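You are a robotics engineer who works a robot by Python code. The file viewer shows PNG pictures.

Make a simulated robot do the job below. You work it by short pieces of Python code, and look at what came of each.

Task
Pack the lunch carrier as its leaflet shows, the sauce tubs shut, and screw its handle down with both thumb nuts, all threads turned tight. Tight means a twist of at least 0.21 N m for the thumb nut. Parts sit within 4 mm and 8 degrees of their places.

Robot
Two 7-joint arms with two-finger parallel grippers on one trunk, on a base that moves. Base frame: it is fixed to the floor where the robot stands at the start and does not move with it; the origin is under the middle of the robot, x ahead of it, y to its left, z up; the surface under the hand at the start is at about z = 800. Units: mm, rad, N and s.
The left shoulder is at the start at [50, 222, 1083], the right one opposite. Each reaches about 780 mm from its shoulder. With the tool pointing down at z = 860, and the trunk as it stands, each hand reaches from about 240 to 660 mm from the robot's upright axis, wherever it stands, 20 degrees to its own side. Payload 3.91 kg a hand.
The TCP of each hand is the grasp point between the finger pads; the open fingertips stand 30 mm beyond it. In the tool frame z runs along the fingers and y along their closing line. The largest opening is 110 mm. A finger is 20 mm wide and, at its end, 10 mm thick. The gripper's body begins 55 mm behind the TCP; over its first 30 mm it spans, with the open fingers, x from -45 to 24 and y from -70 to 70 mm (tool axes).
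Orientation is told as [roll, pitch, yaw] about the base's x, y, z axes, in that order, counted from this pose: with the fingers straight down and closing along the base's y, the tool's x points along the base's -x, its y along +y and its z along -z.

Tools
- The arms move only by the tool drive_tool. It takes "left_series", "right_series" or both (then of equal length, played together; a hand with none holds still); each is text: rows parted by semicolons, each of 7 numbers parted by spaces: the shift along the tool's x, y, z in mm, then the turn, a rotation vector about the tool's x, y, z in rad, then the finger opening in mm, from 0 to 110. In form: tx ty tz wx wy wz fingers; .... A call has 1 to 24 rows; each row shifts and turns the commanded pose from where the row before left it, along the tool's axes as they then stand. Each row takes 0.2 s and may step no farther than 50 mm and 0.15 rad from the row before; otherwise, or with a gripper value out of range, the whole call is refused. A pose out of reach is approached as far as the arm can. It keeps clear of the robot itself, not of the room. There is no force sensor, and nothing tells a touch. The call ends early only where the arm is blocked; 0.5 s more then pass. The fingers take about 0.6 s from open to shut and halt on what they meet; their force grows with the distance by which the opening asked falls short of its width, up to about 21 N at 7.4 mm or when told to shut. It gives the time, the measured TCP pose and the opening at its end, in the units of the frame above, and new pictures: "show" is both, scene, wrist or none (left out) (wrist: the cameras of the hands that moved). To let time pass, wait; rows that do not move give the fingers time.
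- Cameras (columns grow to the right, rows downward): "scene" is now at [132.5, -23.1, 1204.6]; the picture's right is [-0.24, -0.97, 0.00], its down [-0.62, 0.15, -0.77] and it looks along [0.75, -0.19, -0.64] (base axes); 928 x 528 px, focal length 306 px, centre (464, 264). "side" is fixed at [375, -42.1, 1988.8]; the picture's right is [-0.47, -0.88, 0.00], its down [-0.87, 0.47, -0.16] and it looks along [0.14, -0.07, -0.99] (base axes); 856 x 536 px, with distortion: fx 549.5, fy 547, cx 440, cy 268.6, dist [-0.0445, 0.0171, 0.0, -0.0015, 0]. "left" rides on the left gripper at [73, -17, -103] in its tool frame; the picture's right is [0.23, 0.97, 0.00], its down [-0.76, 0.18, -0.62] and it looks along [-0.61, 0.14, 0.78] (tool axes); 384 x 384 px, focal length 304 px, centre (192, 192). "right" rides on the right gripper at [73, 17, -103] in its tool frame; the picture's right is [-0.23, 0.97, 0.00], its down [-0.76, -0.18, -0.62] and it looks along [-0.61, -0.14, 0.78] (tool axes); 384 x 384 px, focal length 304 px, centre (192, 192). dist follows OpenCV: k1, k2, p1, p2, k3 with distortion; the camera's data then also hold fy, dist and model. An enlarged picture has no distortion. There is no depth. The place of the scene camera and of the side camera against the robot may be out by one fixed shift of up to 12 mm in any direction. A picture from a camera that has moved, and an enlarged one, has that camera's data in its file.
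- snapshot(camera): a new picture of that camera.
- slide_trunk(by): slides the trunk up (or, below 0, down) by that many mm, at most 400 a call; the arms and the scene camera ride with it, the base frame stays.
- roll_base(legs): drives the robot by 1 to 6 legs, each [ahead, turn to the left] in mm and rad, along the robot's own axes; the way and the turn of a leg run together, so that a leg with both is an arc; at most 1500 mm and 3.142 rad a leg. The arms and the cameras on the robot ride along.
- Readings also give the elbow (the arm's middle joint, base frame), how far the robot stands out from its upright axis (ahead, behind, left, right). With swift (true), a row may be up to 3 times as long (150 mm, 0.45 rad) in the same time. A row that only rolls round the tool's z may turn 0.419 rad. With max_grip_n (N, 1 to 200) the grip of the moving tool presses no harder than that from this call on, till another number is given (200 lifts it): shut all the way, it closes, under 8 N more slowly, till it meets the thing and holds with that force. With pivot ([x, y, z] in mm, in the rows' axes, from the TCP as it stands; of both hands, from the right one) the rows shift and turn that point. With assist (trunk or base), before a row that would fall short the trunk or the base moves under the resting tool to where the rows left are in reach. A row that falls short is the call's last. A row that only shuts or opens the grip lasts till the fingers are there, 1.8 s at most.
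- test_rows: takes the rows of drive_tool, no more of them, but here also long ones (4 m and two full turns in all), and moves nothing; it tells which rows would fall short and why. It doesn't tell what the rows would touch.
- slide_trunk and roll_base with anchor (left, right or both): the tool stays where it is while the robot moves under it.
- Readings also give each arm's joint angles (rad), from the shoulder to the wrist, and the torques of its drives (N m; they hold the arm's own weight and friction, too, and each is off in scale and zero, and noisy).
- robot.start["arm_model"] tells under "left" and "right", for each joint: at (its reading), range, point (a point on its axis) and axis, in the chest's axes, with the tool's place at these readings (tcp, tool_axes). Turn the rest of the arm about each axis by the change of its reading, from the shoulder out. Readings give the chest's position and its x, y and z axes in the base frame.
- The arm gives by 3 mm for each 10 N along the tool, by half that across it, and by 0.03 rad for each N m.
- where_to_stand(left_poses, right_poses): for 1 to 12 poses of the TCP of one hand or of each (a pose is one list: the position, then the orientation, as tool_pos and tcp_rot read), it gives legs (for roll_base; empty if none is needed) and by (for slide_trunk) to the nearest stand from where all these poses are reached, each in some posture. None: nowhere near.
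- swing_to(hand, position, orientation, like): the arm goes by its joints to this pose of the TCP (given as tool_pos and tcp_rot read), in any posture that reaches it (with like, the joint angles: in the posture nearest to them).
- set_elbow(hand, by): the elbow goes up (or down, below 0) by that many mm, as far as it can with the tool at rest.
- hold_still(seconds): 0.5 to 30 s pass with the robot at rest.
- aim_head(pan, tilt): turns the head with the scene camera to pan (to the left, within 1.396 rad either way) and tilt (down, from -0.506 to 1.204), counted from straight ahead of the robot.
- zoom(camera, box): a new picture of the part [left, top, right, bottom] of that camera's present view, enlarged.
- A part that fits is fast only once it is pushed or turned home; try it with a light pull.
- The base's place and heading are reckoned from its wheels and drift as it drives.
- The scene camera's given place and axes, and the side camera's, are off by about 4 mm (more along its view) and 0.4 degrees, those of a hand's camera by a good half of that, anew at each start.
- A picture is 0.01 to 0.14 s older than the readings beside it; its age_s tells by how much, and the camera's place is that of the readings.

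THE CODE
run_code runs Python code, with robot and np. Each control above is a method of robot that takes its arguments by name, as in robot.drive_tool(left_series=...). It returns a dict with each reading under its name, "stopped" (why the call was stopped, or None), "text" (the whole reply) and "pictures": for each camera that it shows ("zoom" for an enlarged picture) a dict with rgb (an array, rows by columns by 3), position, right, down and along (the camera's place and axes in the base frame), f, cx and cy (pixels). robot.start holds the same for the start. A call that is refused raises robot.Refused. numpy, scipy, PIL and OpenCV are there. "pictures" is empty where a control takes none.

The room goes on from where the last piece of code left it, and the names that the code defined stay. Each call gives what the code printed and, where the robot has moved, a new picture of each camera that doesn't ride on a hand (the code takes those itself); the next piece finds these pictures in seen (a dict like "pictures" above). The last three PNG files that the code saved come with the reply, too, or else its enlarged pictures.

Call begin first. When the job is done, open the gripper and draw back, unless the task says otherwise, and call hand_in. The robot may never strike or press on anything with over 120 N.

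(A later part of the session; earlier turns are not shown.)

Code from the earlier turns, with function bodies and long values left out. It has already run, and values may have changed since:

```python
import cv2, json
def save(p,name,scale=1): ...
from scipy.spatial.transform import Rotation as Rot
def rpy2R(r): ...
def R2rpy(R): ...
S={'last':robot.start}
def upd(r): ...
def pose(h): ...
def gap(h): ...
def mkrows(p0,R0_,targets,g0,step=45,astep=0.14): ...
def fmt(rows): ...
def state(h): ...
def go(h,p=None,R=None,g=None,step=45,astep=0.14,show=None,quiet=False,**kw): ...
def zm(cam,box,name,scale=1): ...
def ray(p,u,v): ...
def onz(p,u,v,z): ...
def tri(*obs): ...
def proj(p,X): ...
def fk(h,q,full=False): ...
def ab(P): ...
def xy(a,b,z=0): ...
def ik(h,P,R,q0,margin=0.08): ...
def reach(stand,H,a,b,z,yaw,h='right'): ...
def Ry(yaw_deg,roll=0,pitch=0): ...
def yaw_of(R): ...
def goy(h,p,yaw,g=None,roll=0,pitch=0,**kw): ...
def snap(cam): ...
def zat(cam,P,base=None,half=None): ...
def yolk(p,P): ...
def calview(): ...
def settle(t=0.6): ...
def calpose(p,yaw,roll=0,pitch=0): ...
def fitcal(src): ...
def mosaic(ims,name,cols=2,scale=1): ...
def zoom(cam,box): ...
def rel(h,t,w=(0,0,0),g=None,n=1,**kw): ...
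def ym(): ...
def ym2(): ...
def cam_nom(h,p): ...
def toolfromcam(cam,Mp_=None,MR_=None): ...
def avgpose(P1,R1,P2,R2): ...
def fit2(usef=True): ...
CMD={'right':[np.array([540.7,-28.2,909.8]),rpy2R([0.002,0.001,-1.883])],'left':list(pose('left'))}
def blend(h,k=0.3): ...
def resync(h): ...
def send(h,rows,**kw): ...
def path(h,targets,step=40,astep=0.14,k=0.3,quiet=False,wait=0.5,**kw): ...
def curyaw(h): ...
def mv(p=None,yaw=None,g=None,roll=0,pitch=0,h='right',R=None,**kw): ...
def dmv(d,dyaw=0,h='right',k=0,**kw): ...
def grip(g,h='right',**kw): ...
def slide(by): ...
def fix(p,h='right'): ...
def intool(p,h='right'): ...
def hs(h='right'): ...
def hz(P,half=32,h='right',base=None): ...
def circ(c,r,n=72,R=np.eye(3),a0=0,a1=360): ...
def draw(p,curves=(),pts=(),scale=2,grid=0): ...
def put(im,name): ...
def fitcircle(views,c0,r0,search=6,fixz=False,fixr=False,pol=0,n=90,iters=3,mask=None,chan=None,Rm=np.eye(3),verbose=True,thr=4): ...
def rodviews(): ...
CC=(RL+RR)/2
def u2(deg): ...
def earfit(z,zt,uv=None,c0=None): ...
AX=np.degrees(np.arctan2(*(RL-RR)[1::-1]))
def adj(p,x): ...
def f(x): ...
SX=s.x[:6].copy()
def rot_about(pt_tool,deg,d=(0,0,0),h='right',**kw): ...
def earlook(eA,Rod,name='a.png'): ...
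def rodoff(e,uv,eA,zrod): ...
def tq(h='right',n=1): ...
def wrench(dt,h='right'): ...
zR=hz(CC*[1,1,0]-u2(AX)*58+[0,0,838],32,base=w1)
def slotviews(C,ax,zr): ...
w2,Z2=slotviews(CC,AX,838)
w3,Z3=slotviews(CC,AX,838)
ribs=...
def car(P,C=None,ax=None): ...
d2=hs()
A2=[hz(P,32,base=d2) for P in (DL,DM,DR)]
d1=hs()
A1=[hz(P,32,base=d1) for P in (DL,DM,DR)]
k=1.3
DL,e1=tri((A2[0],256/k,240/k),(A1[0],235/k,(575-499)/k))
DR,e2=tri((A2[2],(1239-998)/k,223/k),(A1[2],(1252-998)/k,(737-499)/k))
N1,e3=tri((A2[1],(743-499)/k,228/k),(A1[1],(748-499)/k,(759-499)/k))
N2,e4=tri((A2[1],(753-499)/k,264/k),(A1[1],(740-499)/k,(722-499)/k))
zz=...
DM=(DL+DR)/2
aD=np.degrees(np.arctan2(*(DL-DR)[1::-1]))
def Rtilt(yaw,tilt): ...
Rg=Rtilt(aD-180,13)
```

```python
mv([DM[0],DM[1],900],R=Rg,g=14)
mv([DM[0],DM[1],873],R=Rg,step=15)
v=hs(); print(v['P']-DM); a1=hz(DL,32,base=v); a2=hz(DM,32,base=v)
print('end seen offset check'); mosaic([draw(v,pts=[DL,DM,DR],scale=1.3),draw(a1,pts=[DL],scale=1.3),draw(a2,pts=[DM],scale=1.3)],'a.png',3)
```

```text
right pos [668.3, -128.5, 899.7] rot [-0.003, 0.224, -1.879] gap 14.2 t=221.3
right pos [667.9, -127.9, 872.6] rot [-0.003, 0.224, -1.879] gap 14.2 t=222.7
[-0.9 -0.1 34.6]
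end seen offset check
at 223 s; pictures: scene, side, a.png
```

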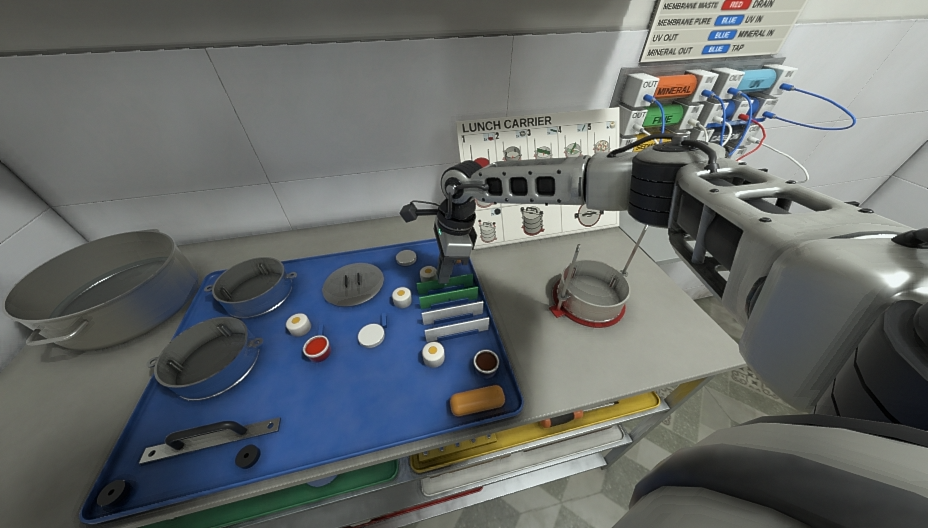

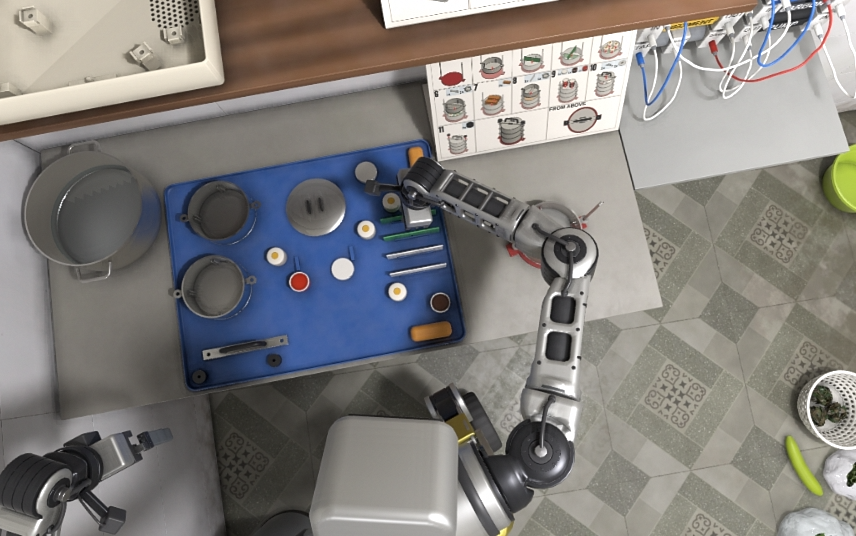

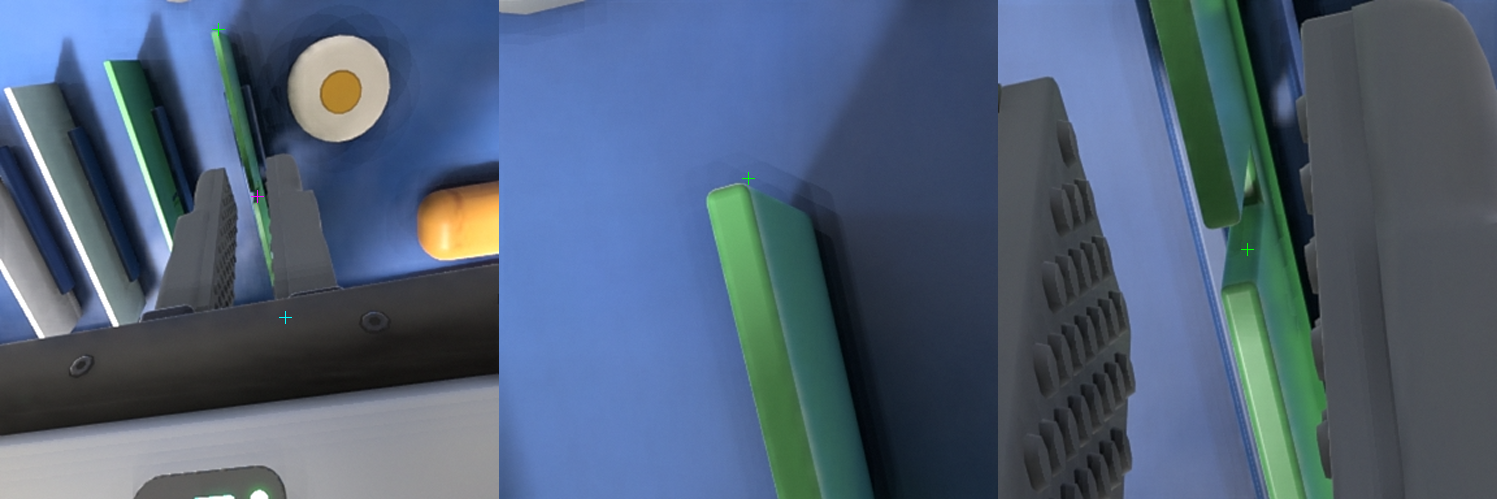

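```python
dmv([0,0,-21.5],step=10)
grip(7); grip(0)
v=hs(); P0,R0g=v['P'],v['R']; print(P0-DM)
t0=tq(n=2)
slide(14); print(wrench(tq(n=2)-t0))
dmv([0,0,50],step=20); 
v=hs(); dT=lambda X: R0g.T@(np.array(X)-P0)
tl,tr=dT(DL),dT(DR); bl,br=dT(DL-[0,0,36]),dT(DR-[0,0,36]); print(tl,tr,bl,br)
a1=intool(hz(v['P']+v['R']@(tl+bl)/2,32,base=v)); a2=intool(hz(v['P']+v['R']@(tl+tr)/2,32,base=v))
out=np.array([tl,tr,br,bl,tl])
mosaic([draw(intool(v),[out],scale=1.3),draw(a1,[out],scale=1.3),draw(a2,[out],scale=1.3)],'a.png',3)
sz=adj(zat('scene',v['P']-[0,0,30]),SX); put(draw(sz,[v['P']+out@v['R'].T],scale=1),'b.png')
```

```text
right pos [668.6, -127.9, 849.9] rot [-0.003, 0.224, -1.879] gap 14.2 t=224.3
gap 6.7
gap 2.2
[-0.2 -0.6 12.6]
[ 0.1  0.1 -0.3]
right pos [666.7, -127.2, 915.7] rot [0.0, 0.224, -1.874] gap 2.2 t=231.6
[56.7 -0.  26. ] [-61.2  -0.1  -1.1] [48.7 -0.  61.1] [-69.2  -0.1  34. ]
at 232 s; pictures: scene, side, a.png, b.png
```

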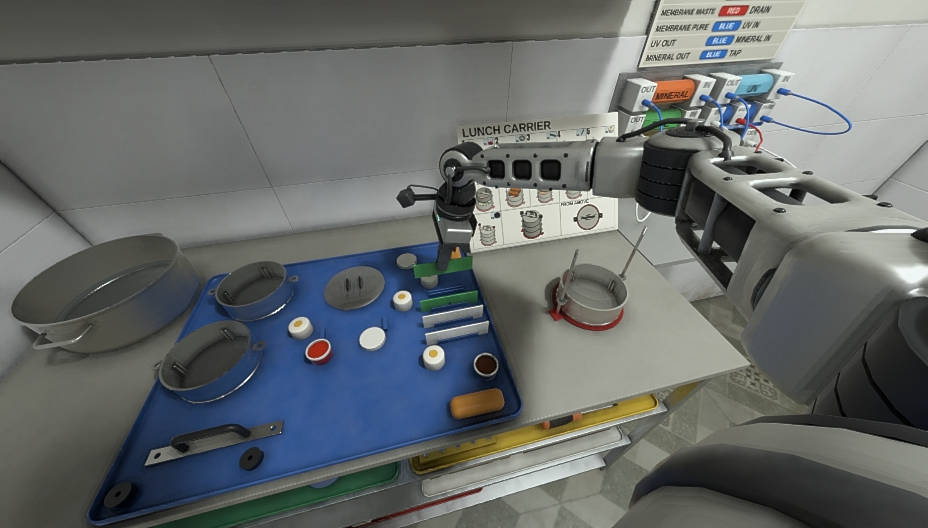

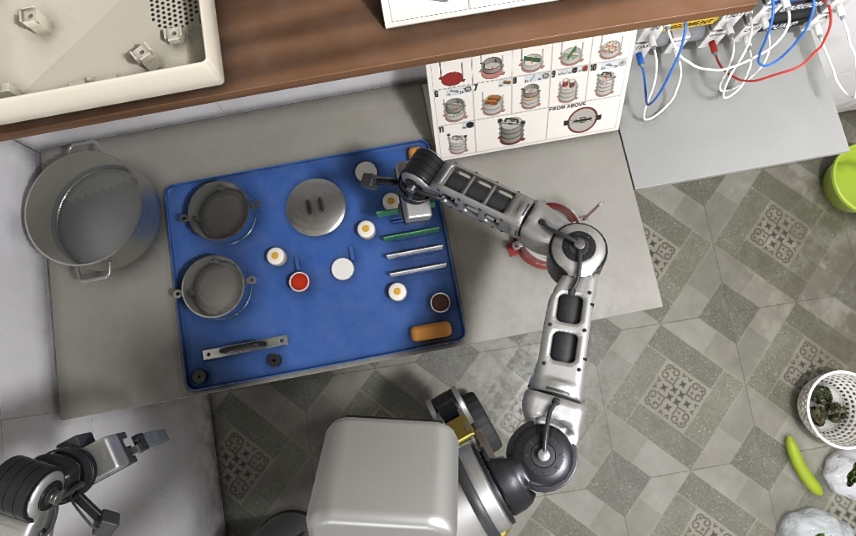

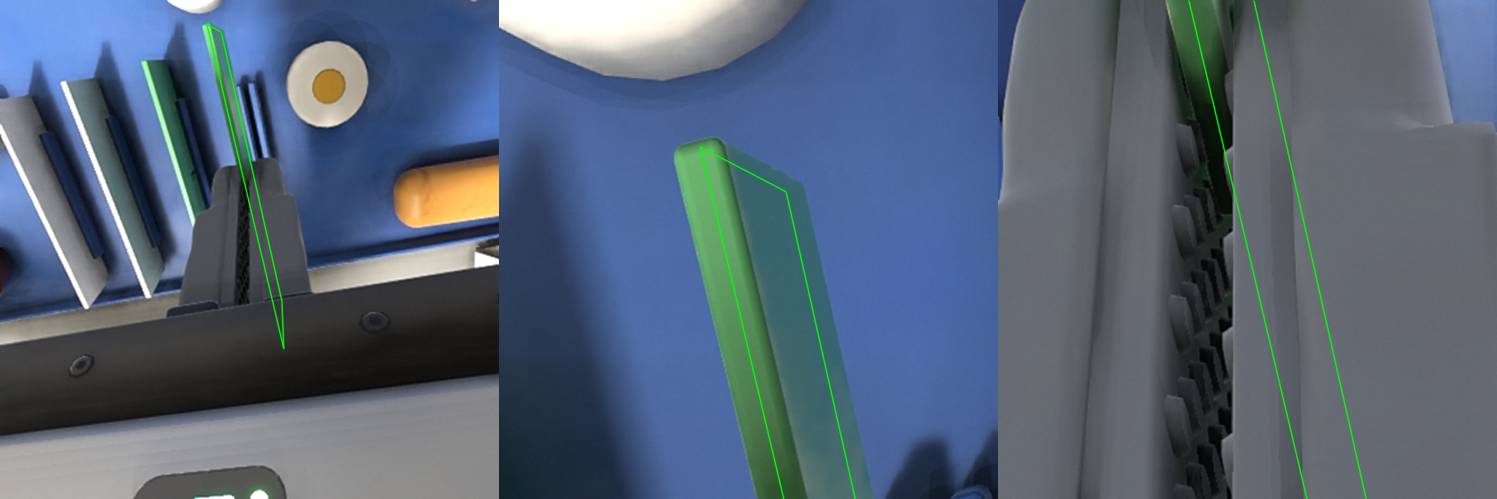

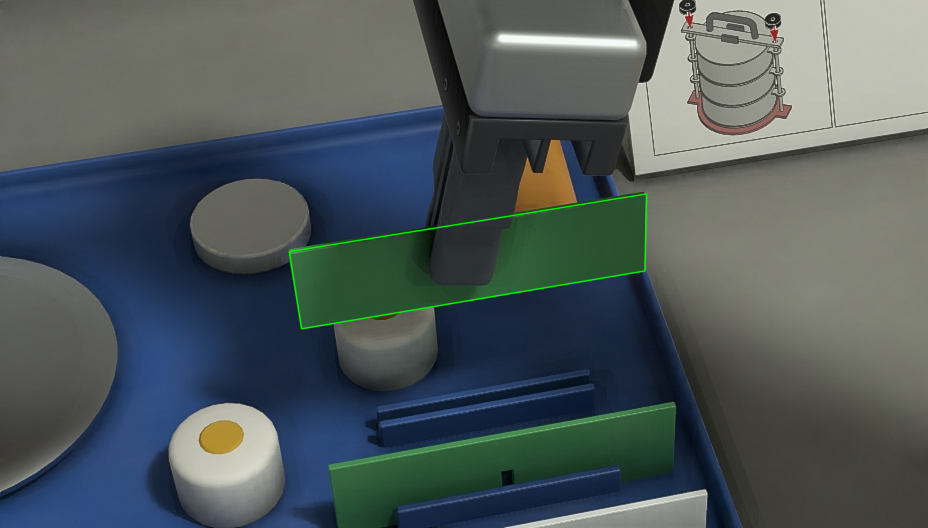

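```python
Ct=CC+0.2*u2(AX)-0.7*u2(AX-90); aT=AX-0.2
Rp=Rtilt(aT-180,13); bm=(bl+br)/2
def tcp_for(R,pt_tool,W): return np.array(W,float)-R@pt_tool
T1=tcp_for(Rp,bm,[Ct[0],Ct[1],848]); print(T1)
mv([640,-135,1060],R=Rg,step=35)
mv([T1[0],T1[1],1060],R=Rp,step=35)
mv([T1[0],T1[1],960],R=Rp,step=20)
sz=adj(zat('scene',CC+[0,0,0],half=110),SX); put(draw(sz,scale=1),'c.png')
mv(T1,R=Rp,step=15)
def divlook(C,ax,zr=841.5):
    v=hs(); Wd=v['P']+out@v['R'].T
    a1=hz(Wd[3],32,base=v)
    sl=[np.array([C+u2(ax)*r*s+u2(ax-90)*w for r in (55.5,62.5)])*[1,1,0]+[0,0,zr] for s in (1,-1) for w in (-2.2,2.2)]
    put(draw(a1,[Wd]+sl),'a.png')
    sz=adj(zat('scene',(Wd[2]+Wd[3])/2+[0,0,15]),SX); put(draw(sz,scale=1.5),'b.png')
    print('ends',car(Wd[3],C,ax).tolist(),car(Wd[2],C,ax).tolist()); return a1,sz
a1,sz=divlook(Ct,aT)
```

```text
[ 490.3 -377.6  896.6]
right pos [640.4, -137.0, 1057.9] rot [0.0, 0.224, -1.874] gap 2.2 t=233.5
right pos [491.4, -377.3, 1061.9] rot [0.006, 0.229, -1.692] gap 2.2 t=236.2
right pos [490.8, -379.7, 957.9] rot [0.006, 0.229, -1.692] gap 2.2 t=239.0
right pos [489.4, -377.9, 897.2] rot [0.003, 0.226, -1.685] gap 2.2 t=240.8
ends [59.96, 0.26, 848.93] [-61.0, 0.68, 848.79]
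at 241 s; pictures: scene, side, c.png, a.png, b.png
```

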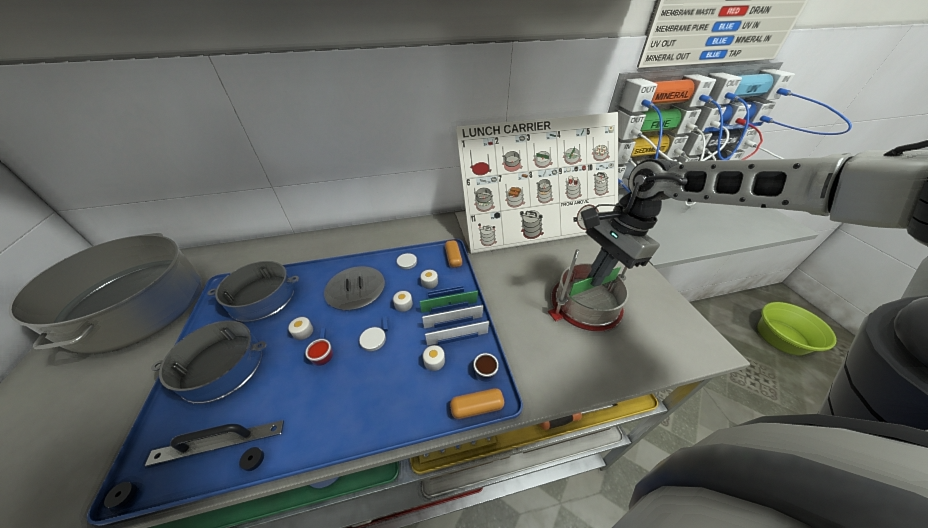

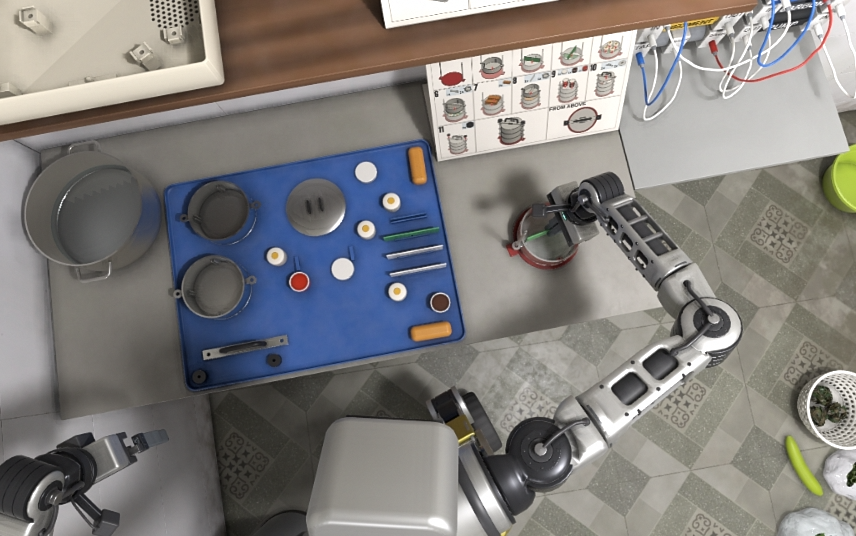

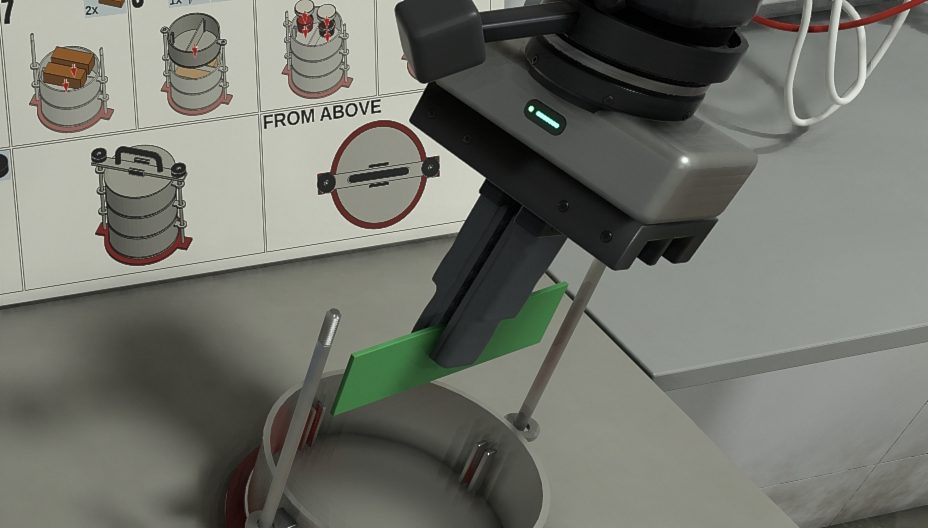

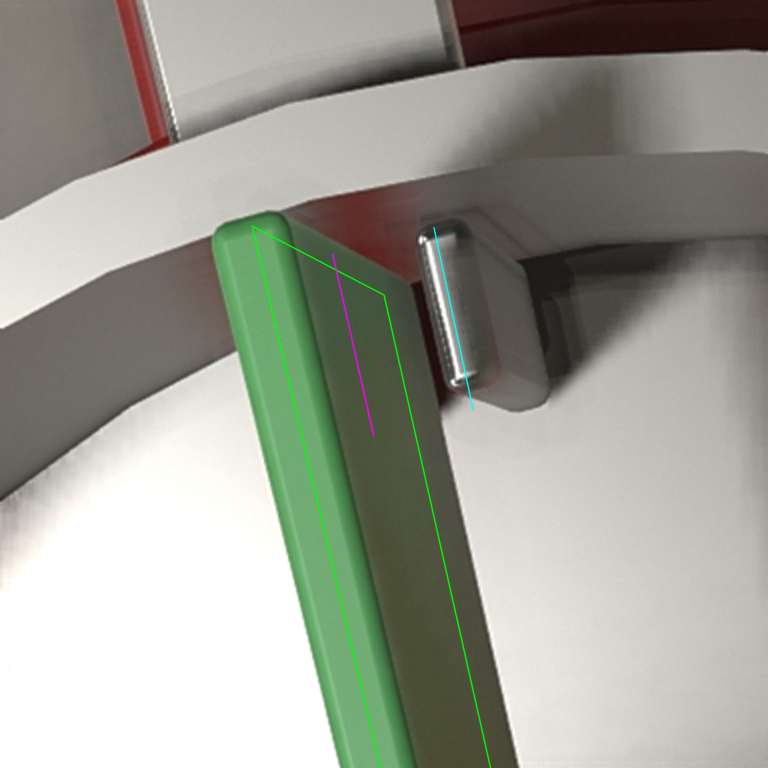

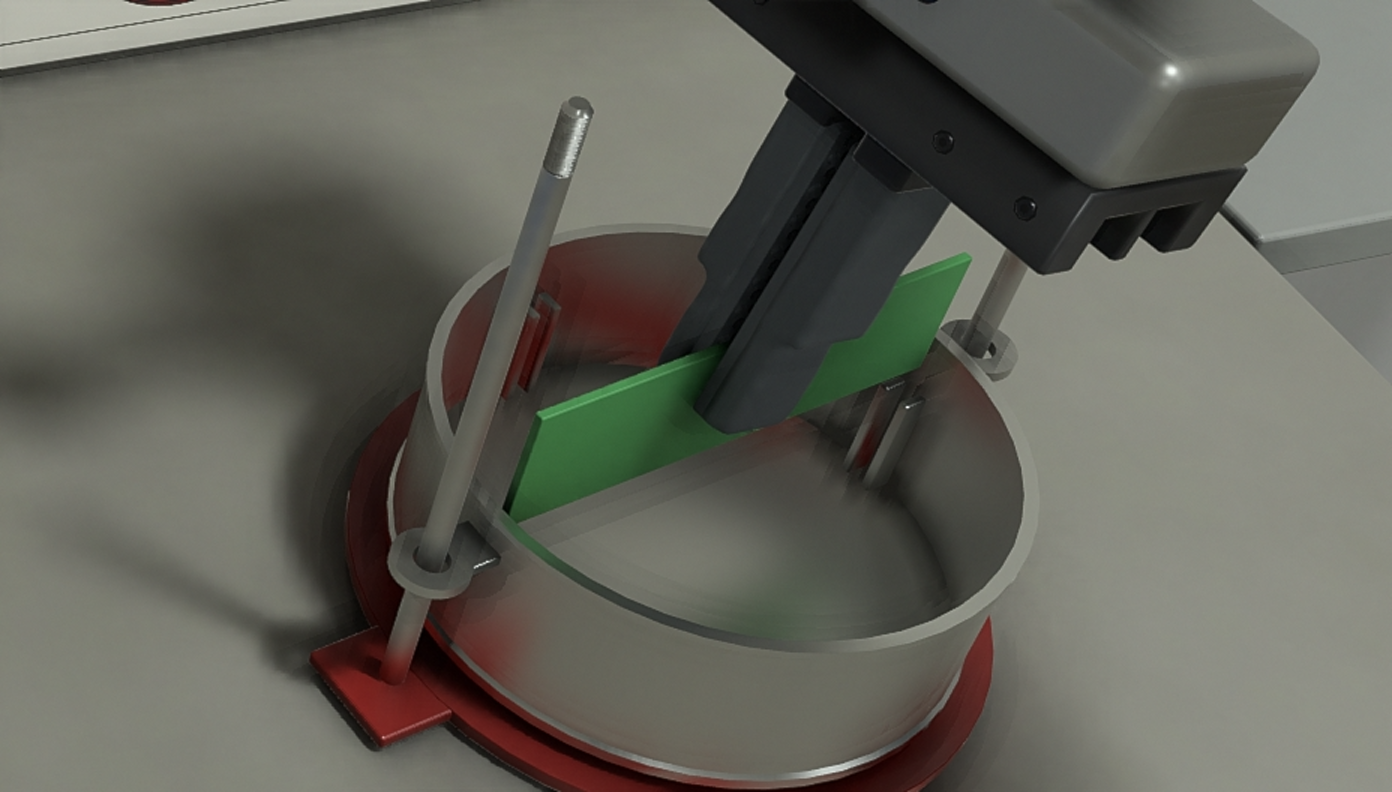

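```python
dmv(-1.1*u2(aT-90)+0.5*u2(aT)+[0,0,-4])
def divlook(C,ax,zr=841.5,cam2=True):
    v=hs(); Wd=v['P']+out@v['R'].T
    a1=hz(Wd[3],32,base=v)
    # the slot as it would have to be, to suit the divider
    e0=Wd[3].copy(); e0[2]=zr; ux=(Wd[3]-Wd[2]); ux[2]=0; ux/=np.linalg.norm(ux); uy=np.cross(ux,[0,0,1])
    sl=[np.array([e0+ux*r+uy*w for r in (-4.5,2.3)]) for w in (-2.2,2.2)]
    im1=draw(a1,[Wd]+sl)
    sz=adj(zat('scene',Wd[2]),SX); u,v_=proj(sz,Wd[2])[0].astype(int)
    im2=cv2.resize(sz['rgb'][max(v_-64,0):v_+64,max(u-64,0):u+64],None,fx=6,fy=6,interpolation=cv2.INTER_CUBIC)
    mosaic([im1,im2],'a.png')
    print('ends',car(Wd[3],C,ax).tolist(),car(Wd[2],C,ax).tolist()); return a1,sz
a1,sz=divlook(Ct,aT)
```

```text
right pos [488.9, -376.0, 892.1] rot [0.003, 0.226, -1.685] gap 2.2 t=241.8
ends [60.97, -2.34, 844.02] [-60.0, -2.02, 844.0]
at 242 s; pictures: scene, side, a.png
```

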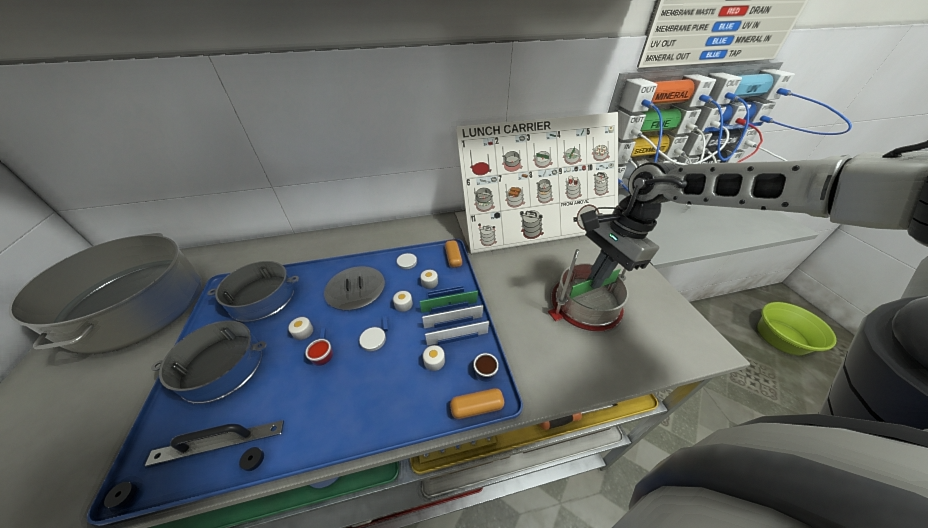

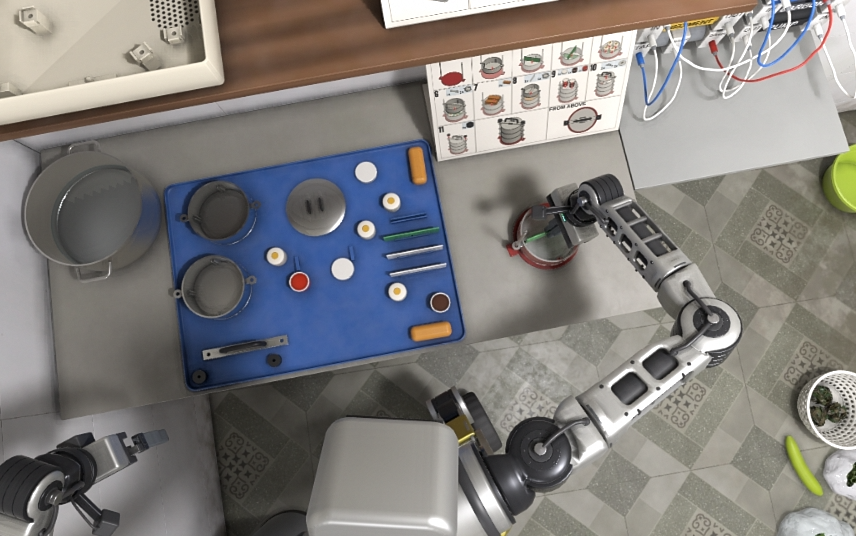

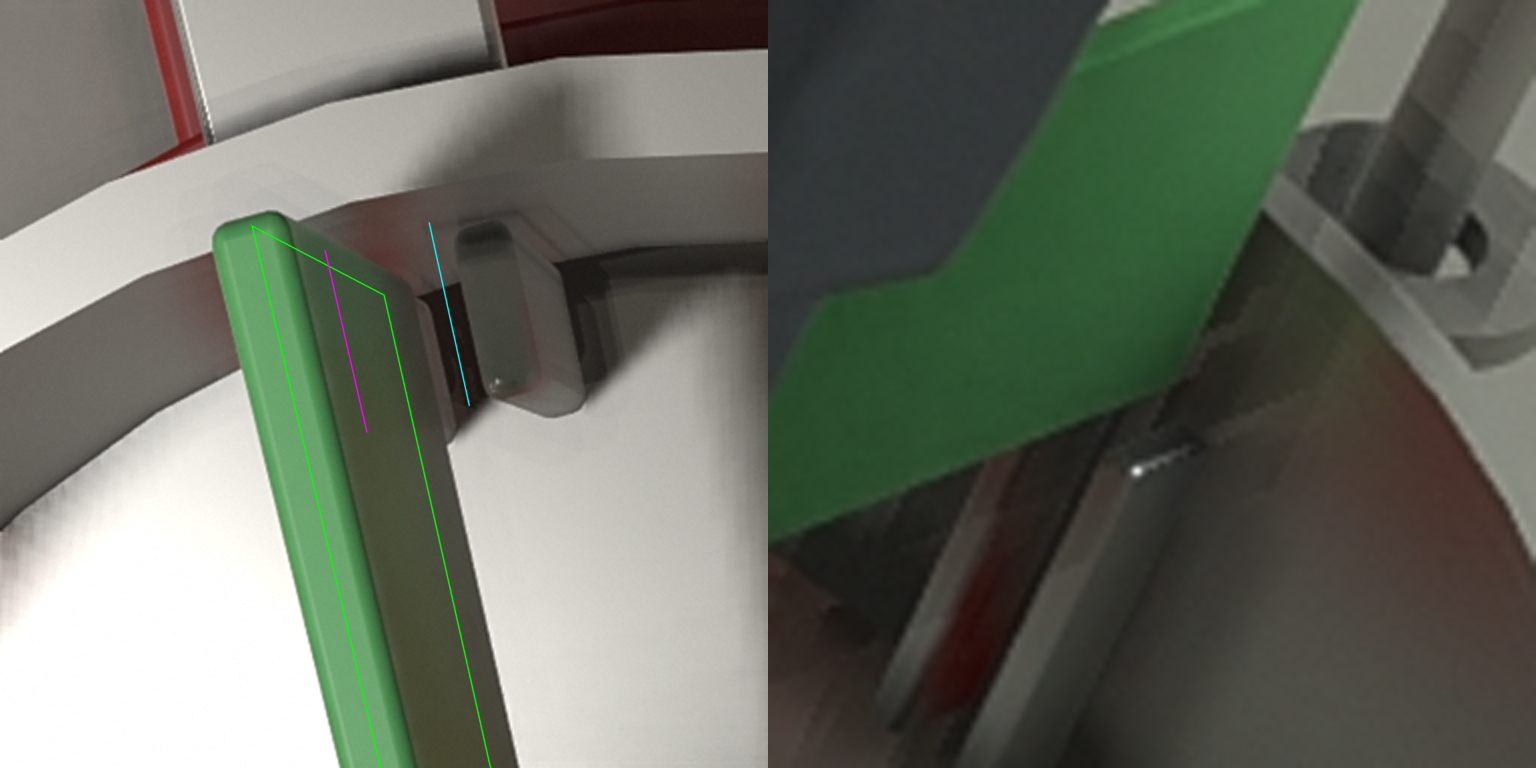

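```python
dmv(0.7*u2(aT-90)); a1,sz=divlook(Ct,aT)
```

```text
right pos [489.4, -376.4, 893.2] rot [0.003, 0.226, -1.685] gap 2.2 t=242.7
ends [60.89, -0.88, 844.02] [-60.08, -0.46, 843.96]
at 243 s; pictures: scene, side, a.png
```

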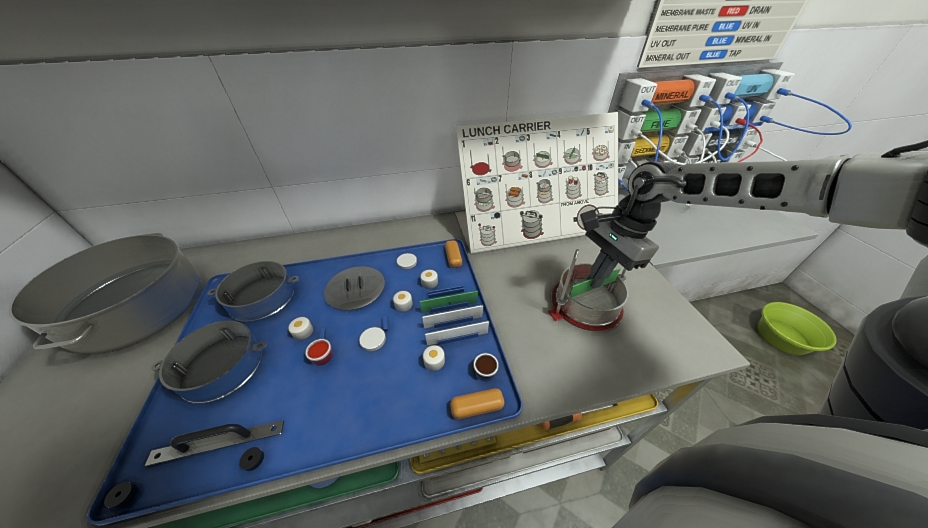

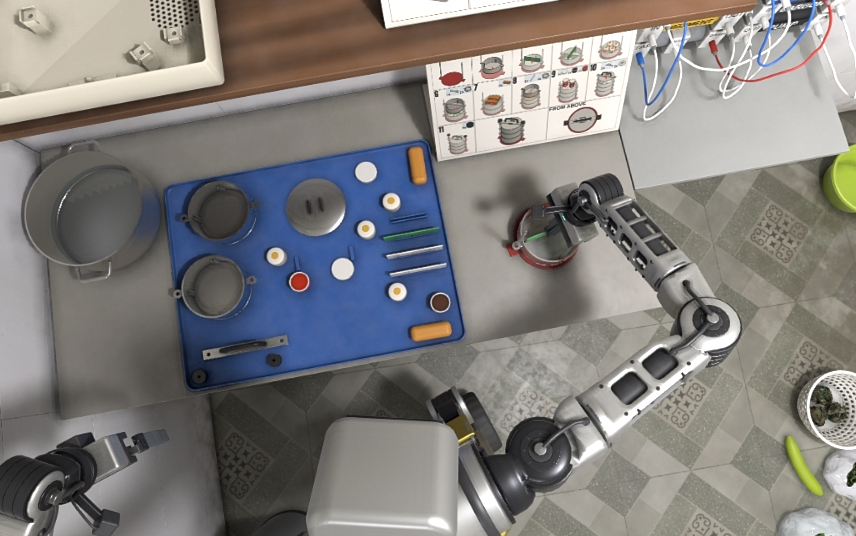

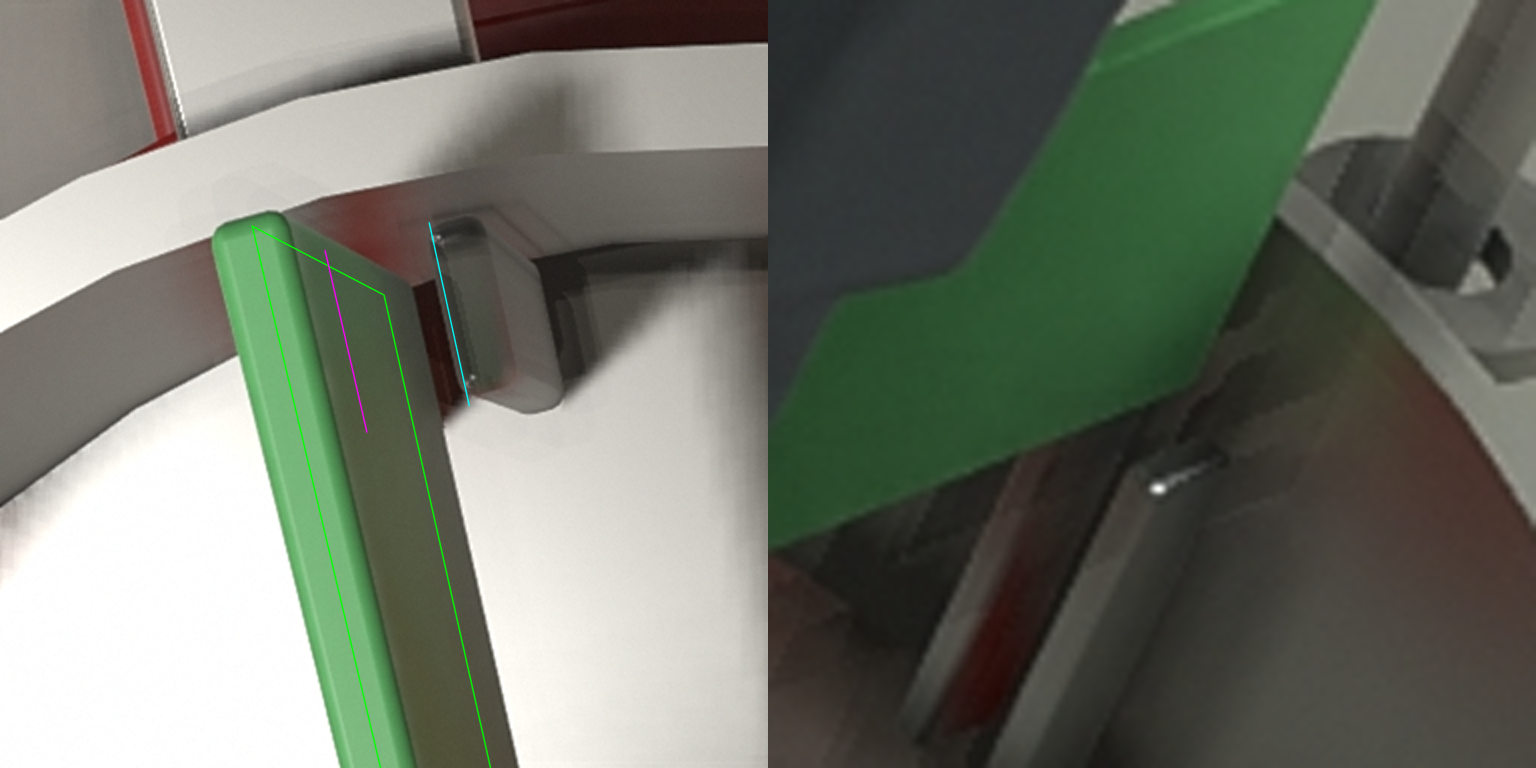

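```python
def guarded(steps,lim=3.0,h='right',t0=None,n=2):
    if t0 is None: t0=tq(h,n=3)
    tot=0
    for s_ in steps:
        slide(-s_); tot+=s_
        T=np.mean([np.array(S['last'][h+'_joint torques'])]+[np.array(settle(0.5)[h+'_joint torques']) for i in range(n-1)],0)
        F=wrench(T-t0,h); print('  down %.1f z %.1f F'%(tot,pose(h)[0][2]),F)
        if F[2]>lim: return tot,True,t0
    return tot,False,t0
res=guarded([2,1.5,1.5,2])
a1,sz=divlook(Ct,aT)
```

```text
down 2.0 z 890.6 F [ 0.1 -0.  -0.1]
  down 3.5 z 888.2 F [-0.8 -0.4  1.5]
  down 5.0 z 887.6 F [ 0.4  0.1 -0.1]
  down 7.0 z 885.0 F [-0.3 -0.3  0.4]
ends [60.8, -0.8, 836.65] [-60.16, -0.4, 836.77]
at 251 s; pictures: scene, side, a.png
```

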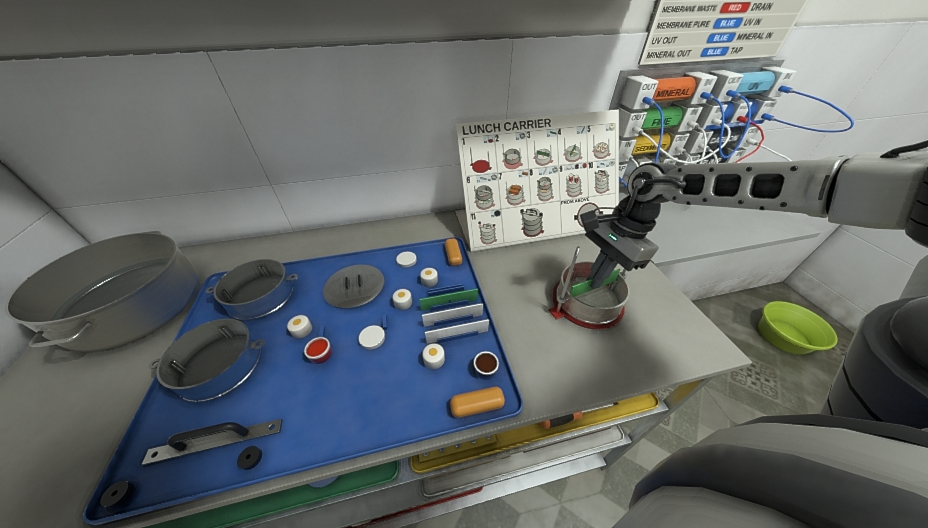

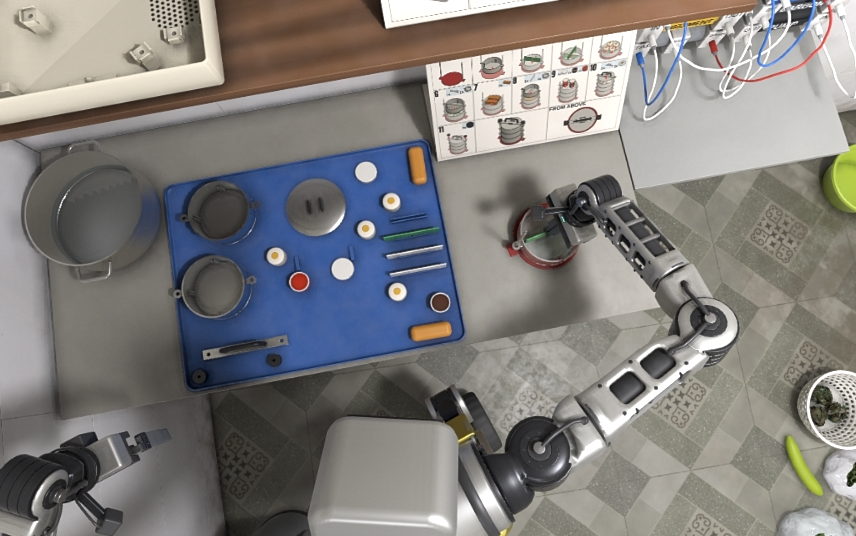

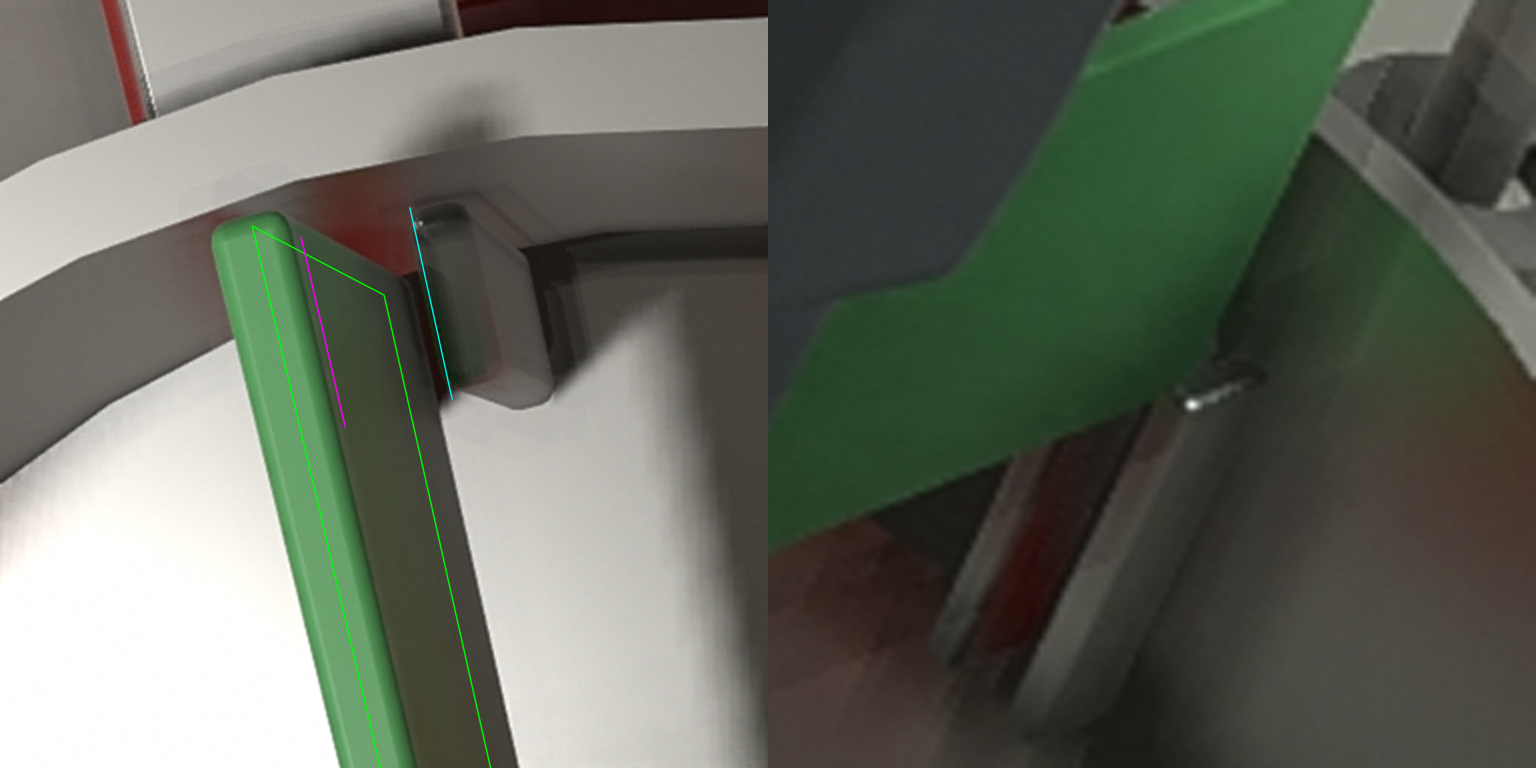

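```python
res=guarded([7,7,5,3,2,1.5,1.5,1.5,1.5],t0=res[2])
a1,sz=divlook(Ct,aT)
put(draw(zat('side',CC),scale=1),'b.png'); put(draw(zat('scene',CC+[0,0,-50],half=110),scale=1),'c.png')
```

```text
down 7.0 z 877.8 F [-0.4 -0.   0.8]
  down 14.0 z 871.2 F [-1.  -0.6  1. ]
  down 19.0 z 867.0 F [-1.  -0.3  1.3]
  down 22.0 z 862.0 F [-0.6 -0.3  0.9]
  down 24.0 z 860.6 F [ 0.4 -0.5 -0.5]
  down 25.5 z 859.3 F [-0.8 -0.   1.2]
  down 27.0 z 858.1 F [-1.2 -0.2  2.6]
  down 28.5 z 858.1 F [-1.5 -0.4  5.6]
ends [61.05, -0.11, 809.9] [-59.91, 0.25, 809.88]
at 265 s; pictures: scene, side, a.png, b.png, c.png
```

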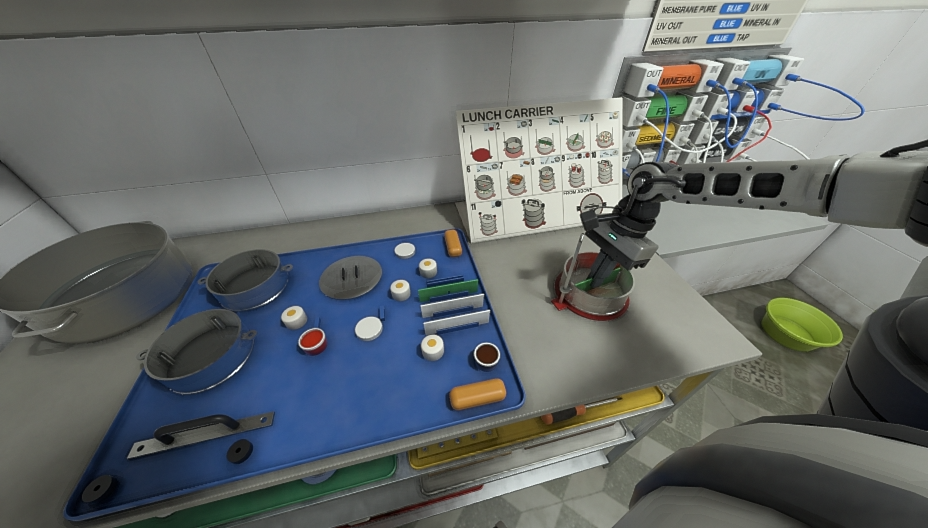

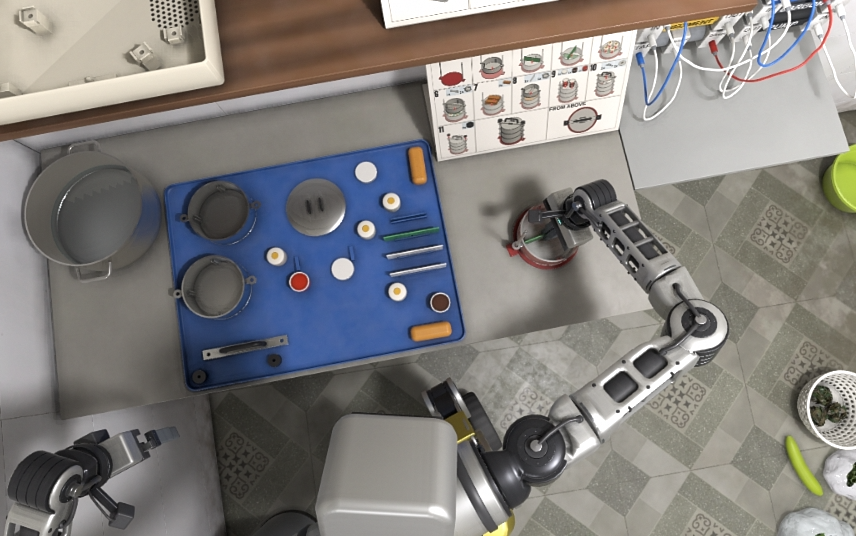

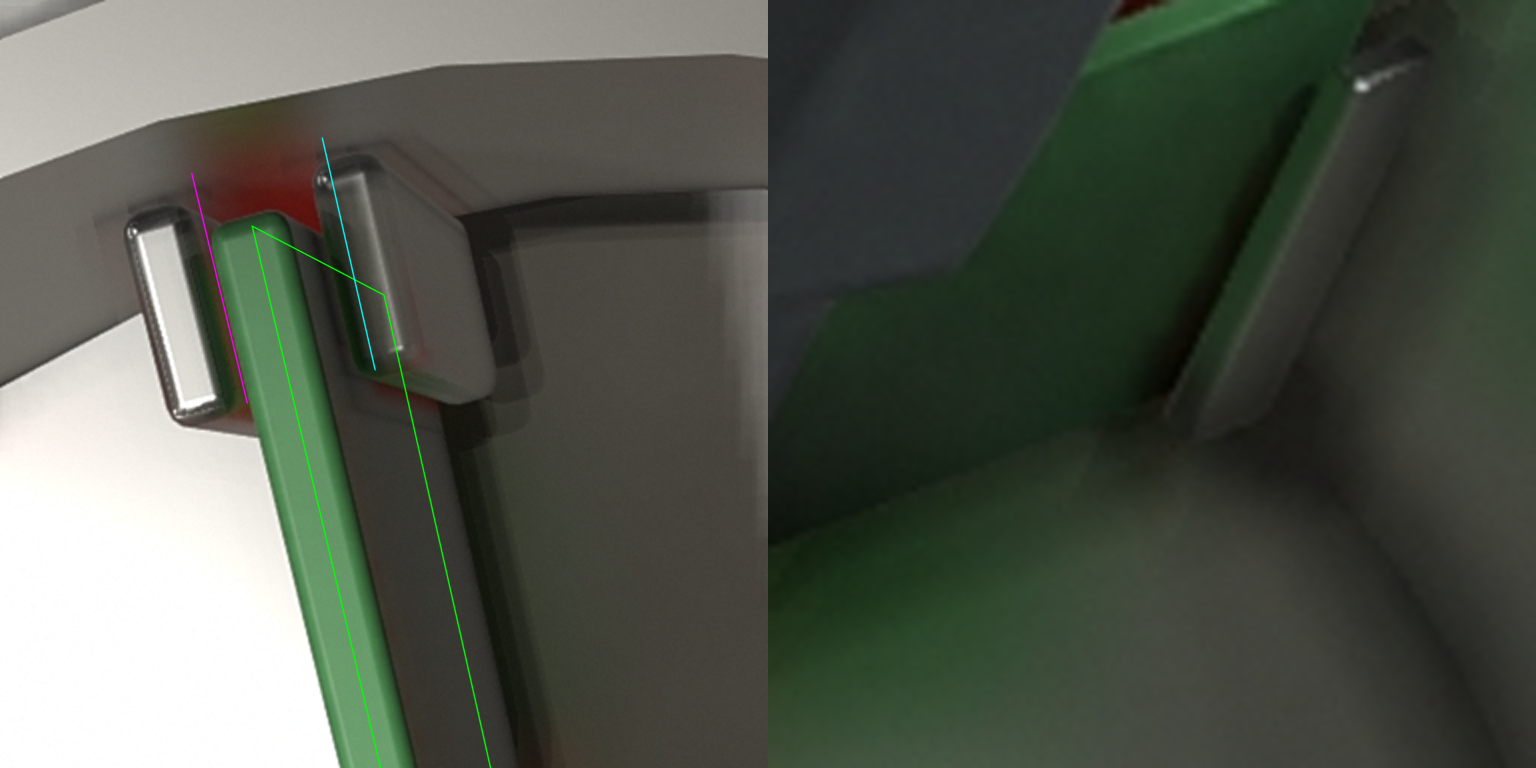

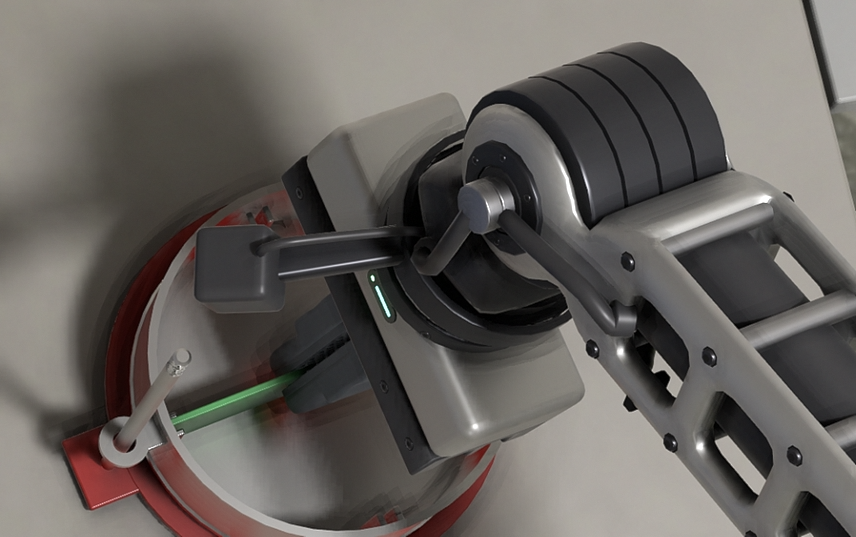

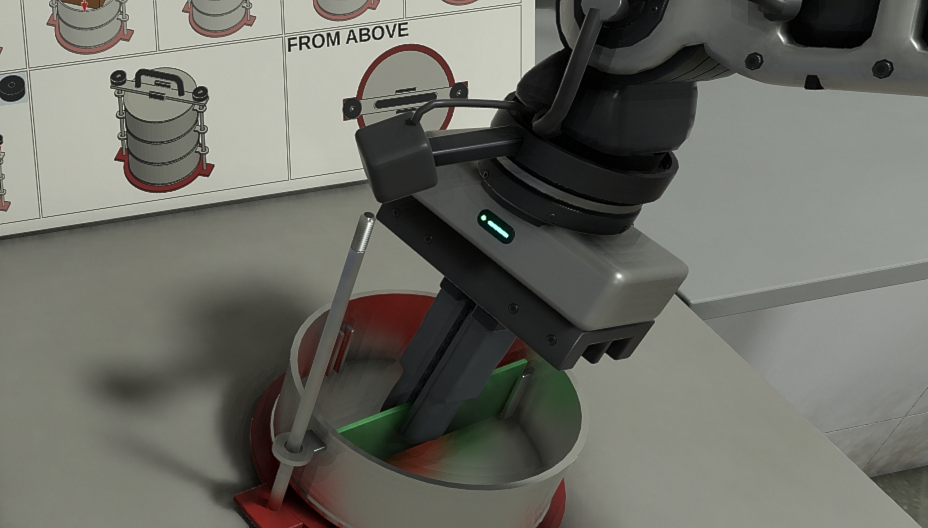

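```python
slide(1.5); grip(14); slide(35)
p=CMD['right'][0]; mv([p[0],p[1],1040],R=CMD['right'][1],step=25)
grip(70)
mv([505,-385,1045],aT-270)
w4=hs(); Z4=[hz(np.array([Ct[0],Ct[1],0])+u2(aT-90)*r+[0,0,z],32,base=w4) for r,z in ((58,841.5),(0,846),(-58,841.5))]
def P3(C,ax,al,la,z): return np.array([C[0],C[1],0])+u2(ax)*al+u2(ax-90)*la+[0,0,z]
sl=[np.array([P3(Ct,aT,w,r*s,841.5) for r in (55.5,62.5)]) for s in (1,-1) for w in (-2.2,2.2)]+[np.array([P3(Ct,aT,a,b,846) for a,b in ((2.2,1.2),(2.2,-1.2),(-2.2,-1.2),(-2.2,1.2),(2.2,1.2))])]
mosaic([draw(z,sl,scale=1.3) for z in Z4],'a.png',3); put(draw(w4),'b.png')
```

```text
gap 13.9
right pos [488.9, -377.5, 1036.7] rot [0.003, 0.226, -1.685] gap 13.9 t=270.6
gap 70.1
right pos [505.9, -384.4, 1045.8] rot [0.002, -0.002, 3.03] gap 70.1 t=275.4
at 275 s; pictures: scene, side, a.png, b.png
```

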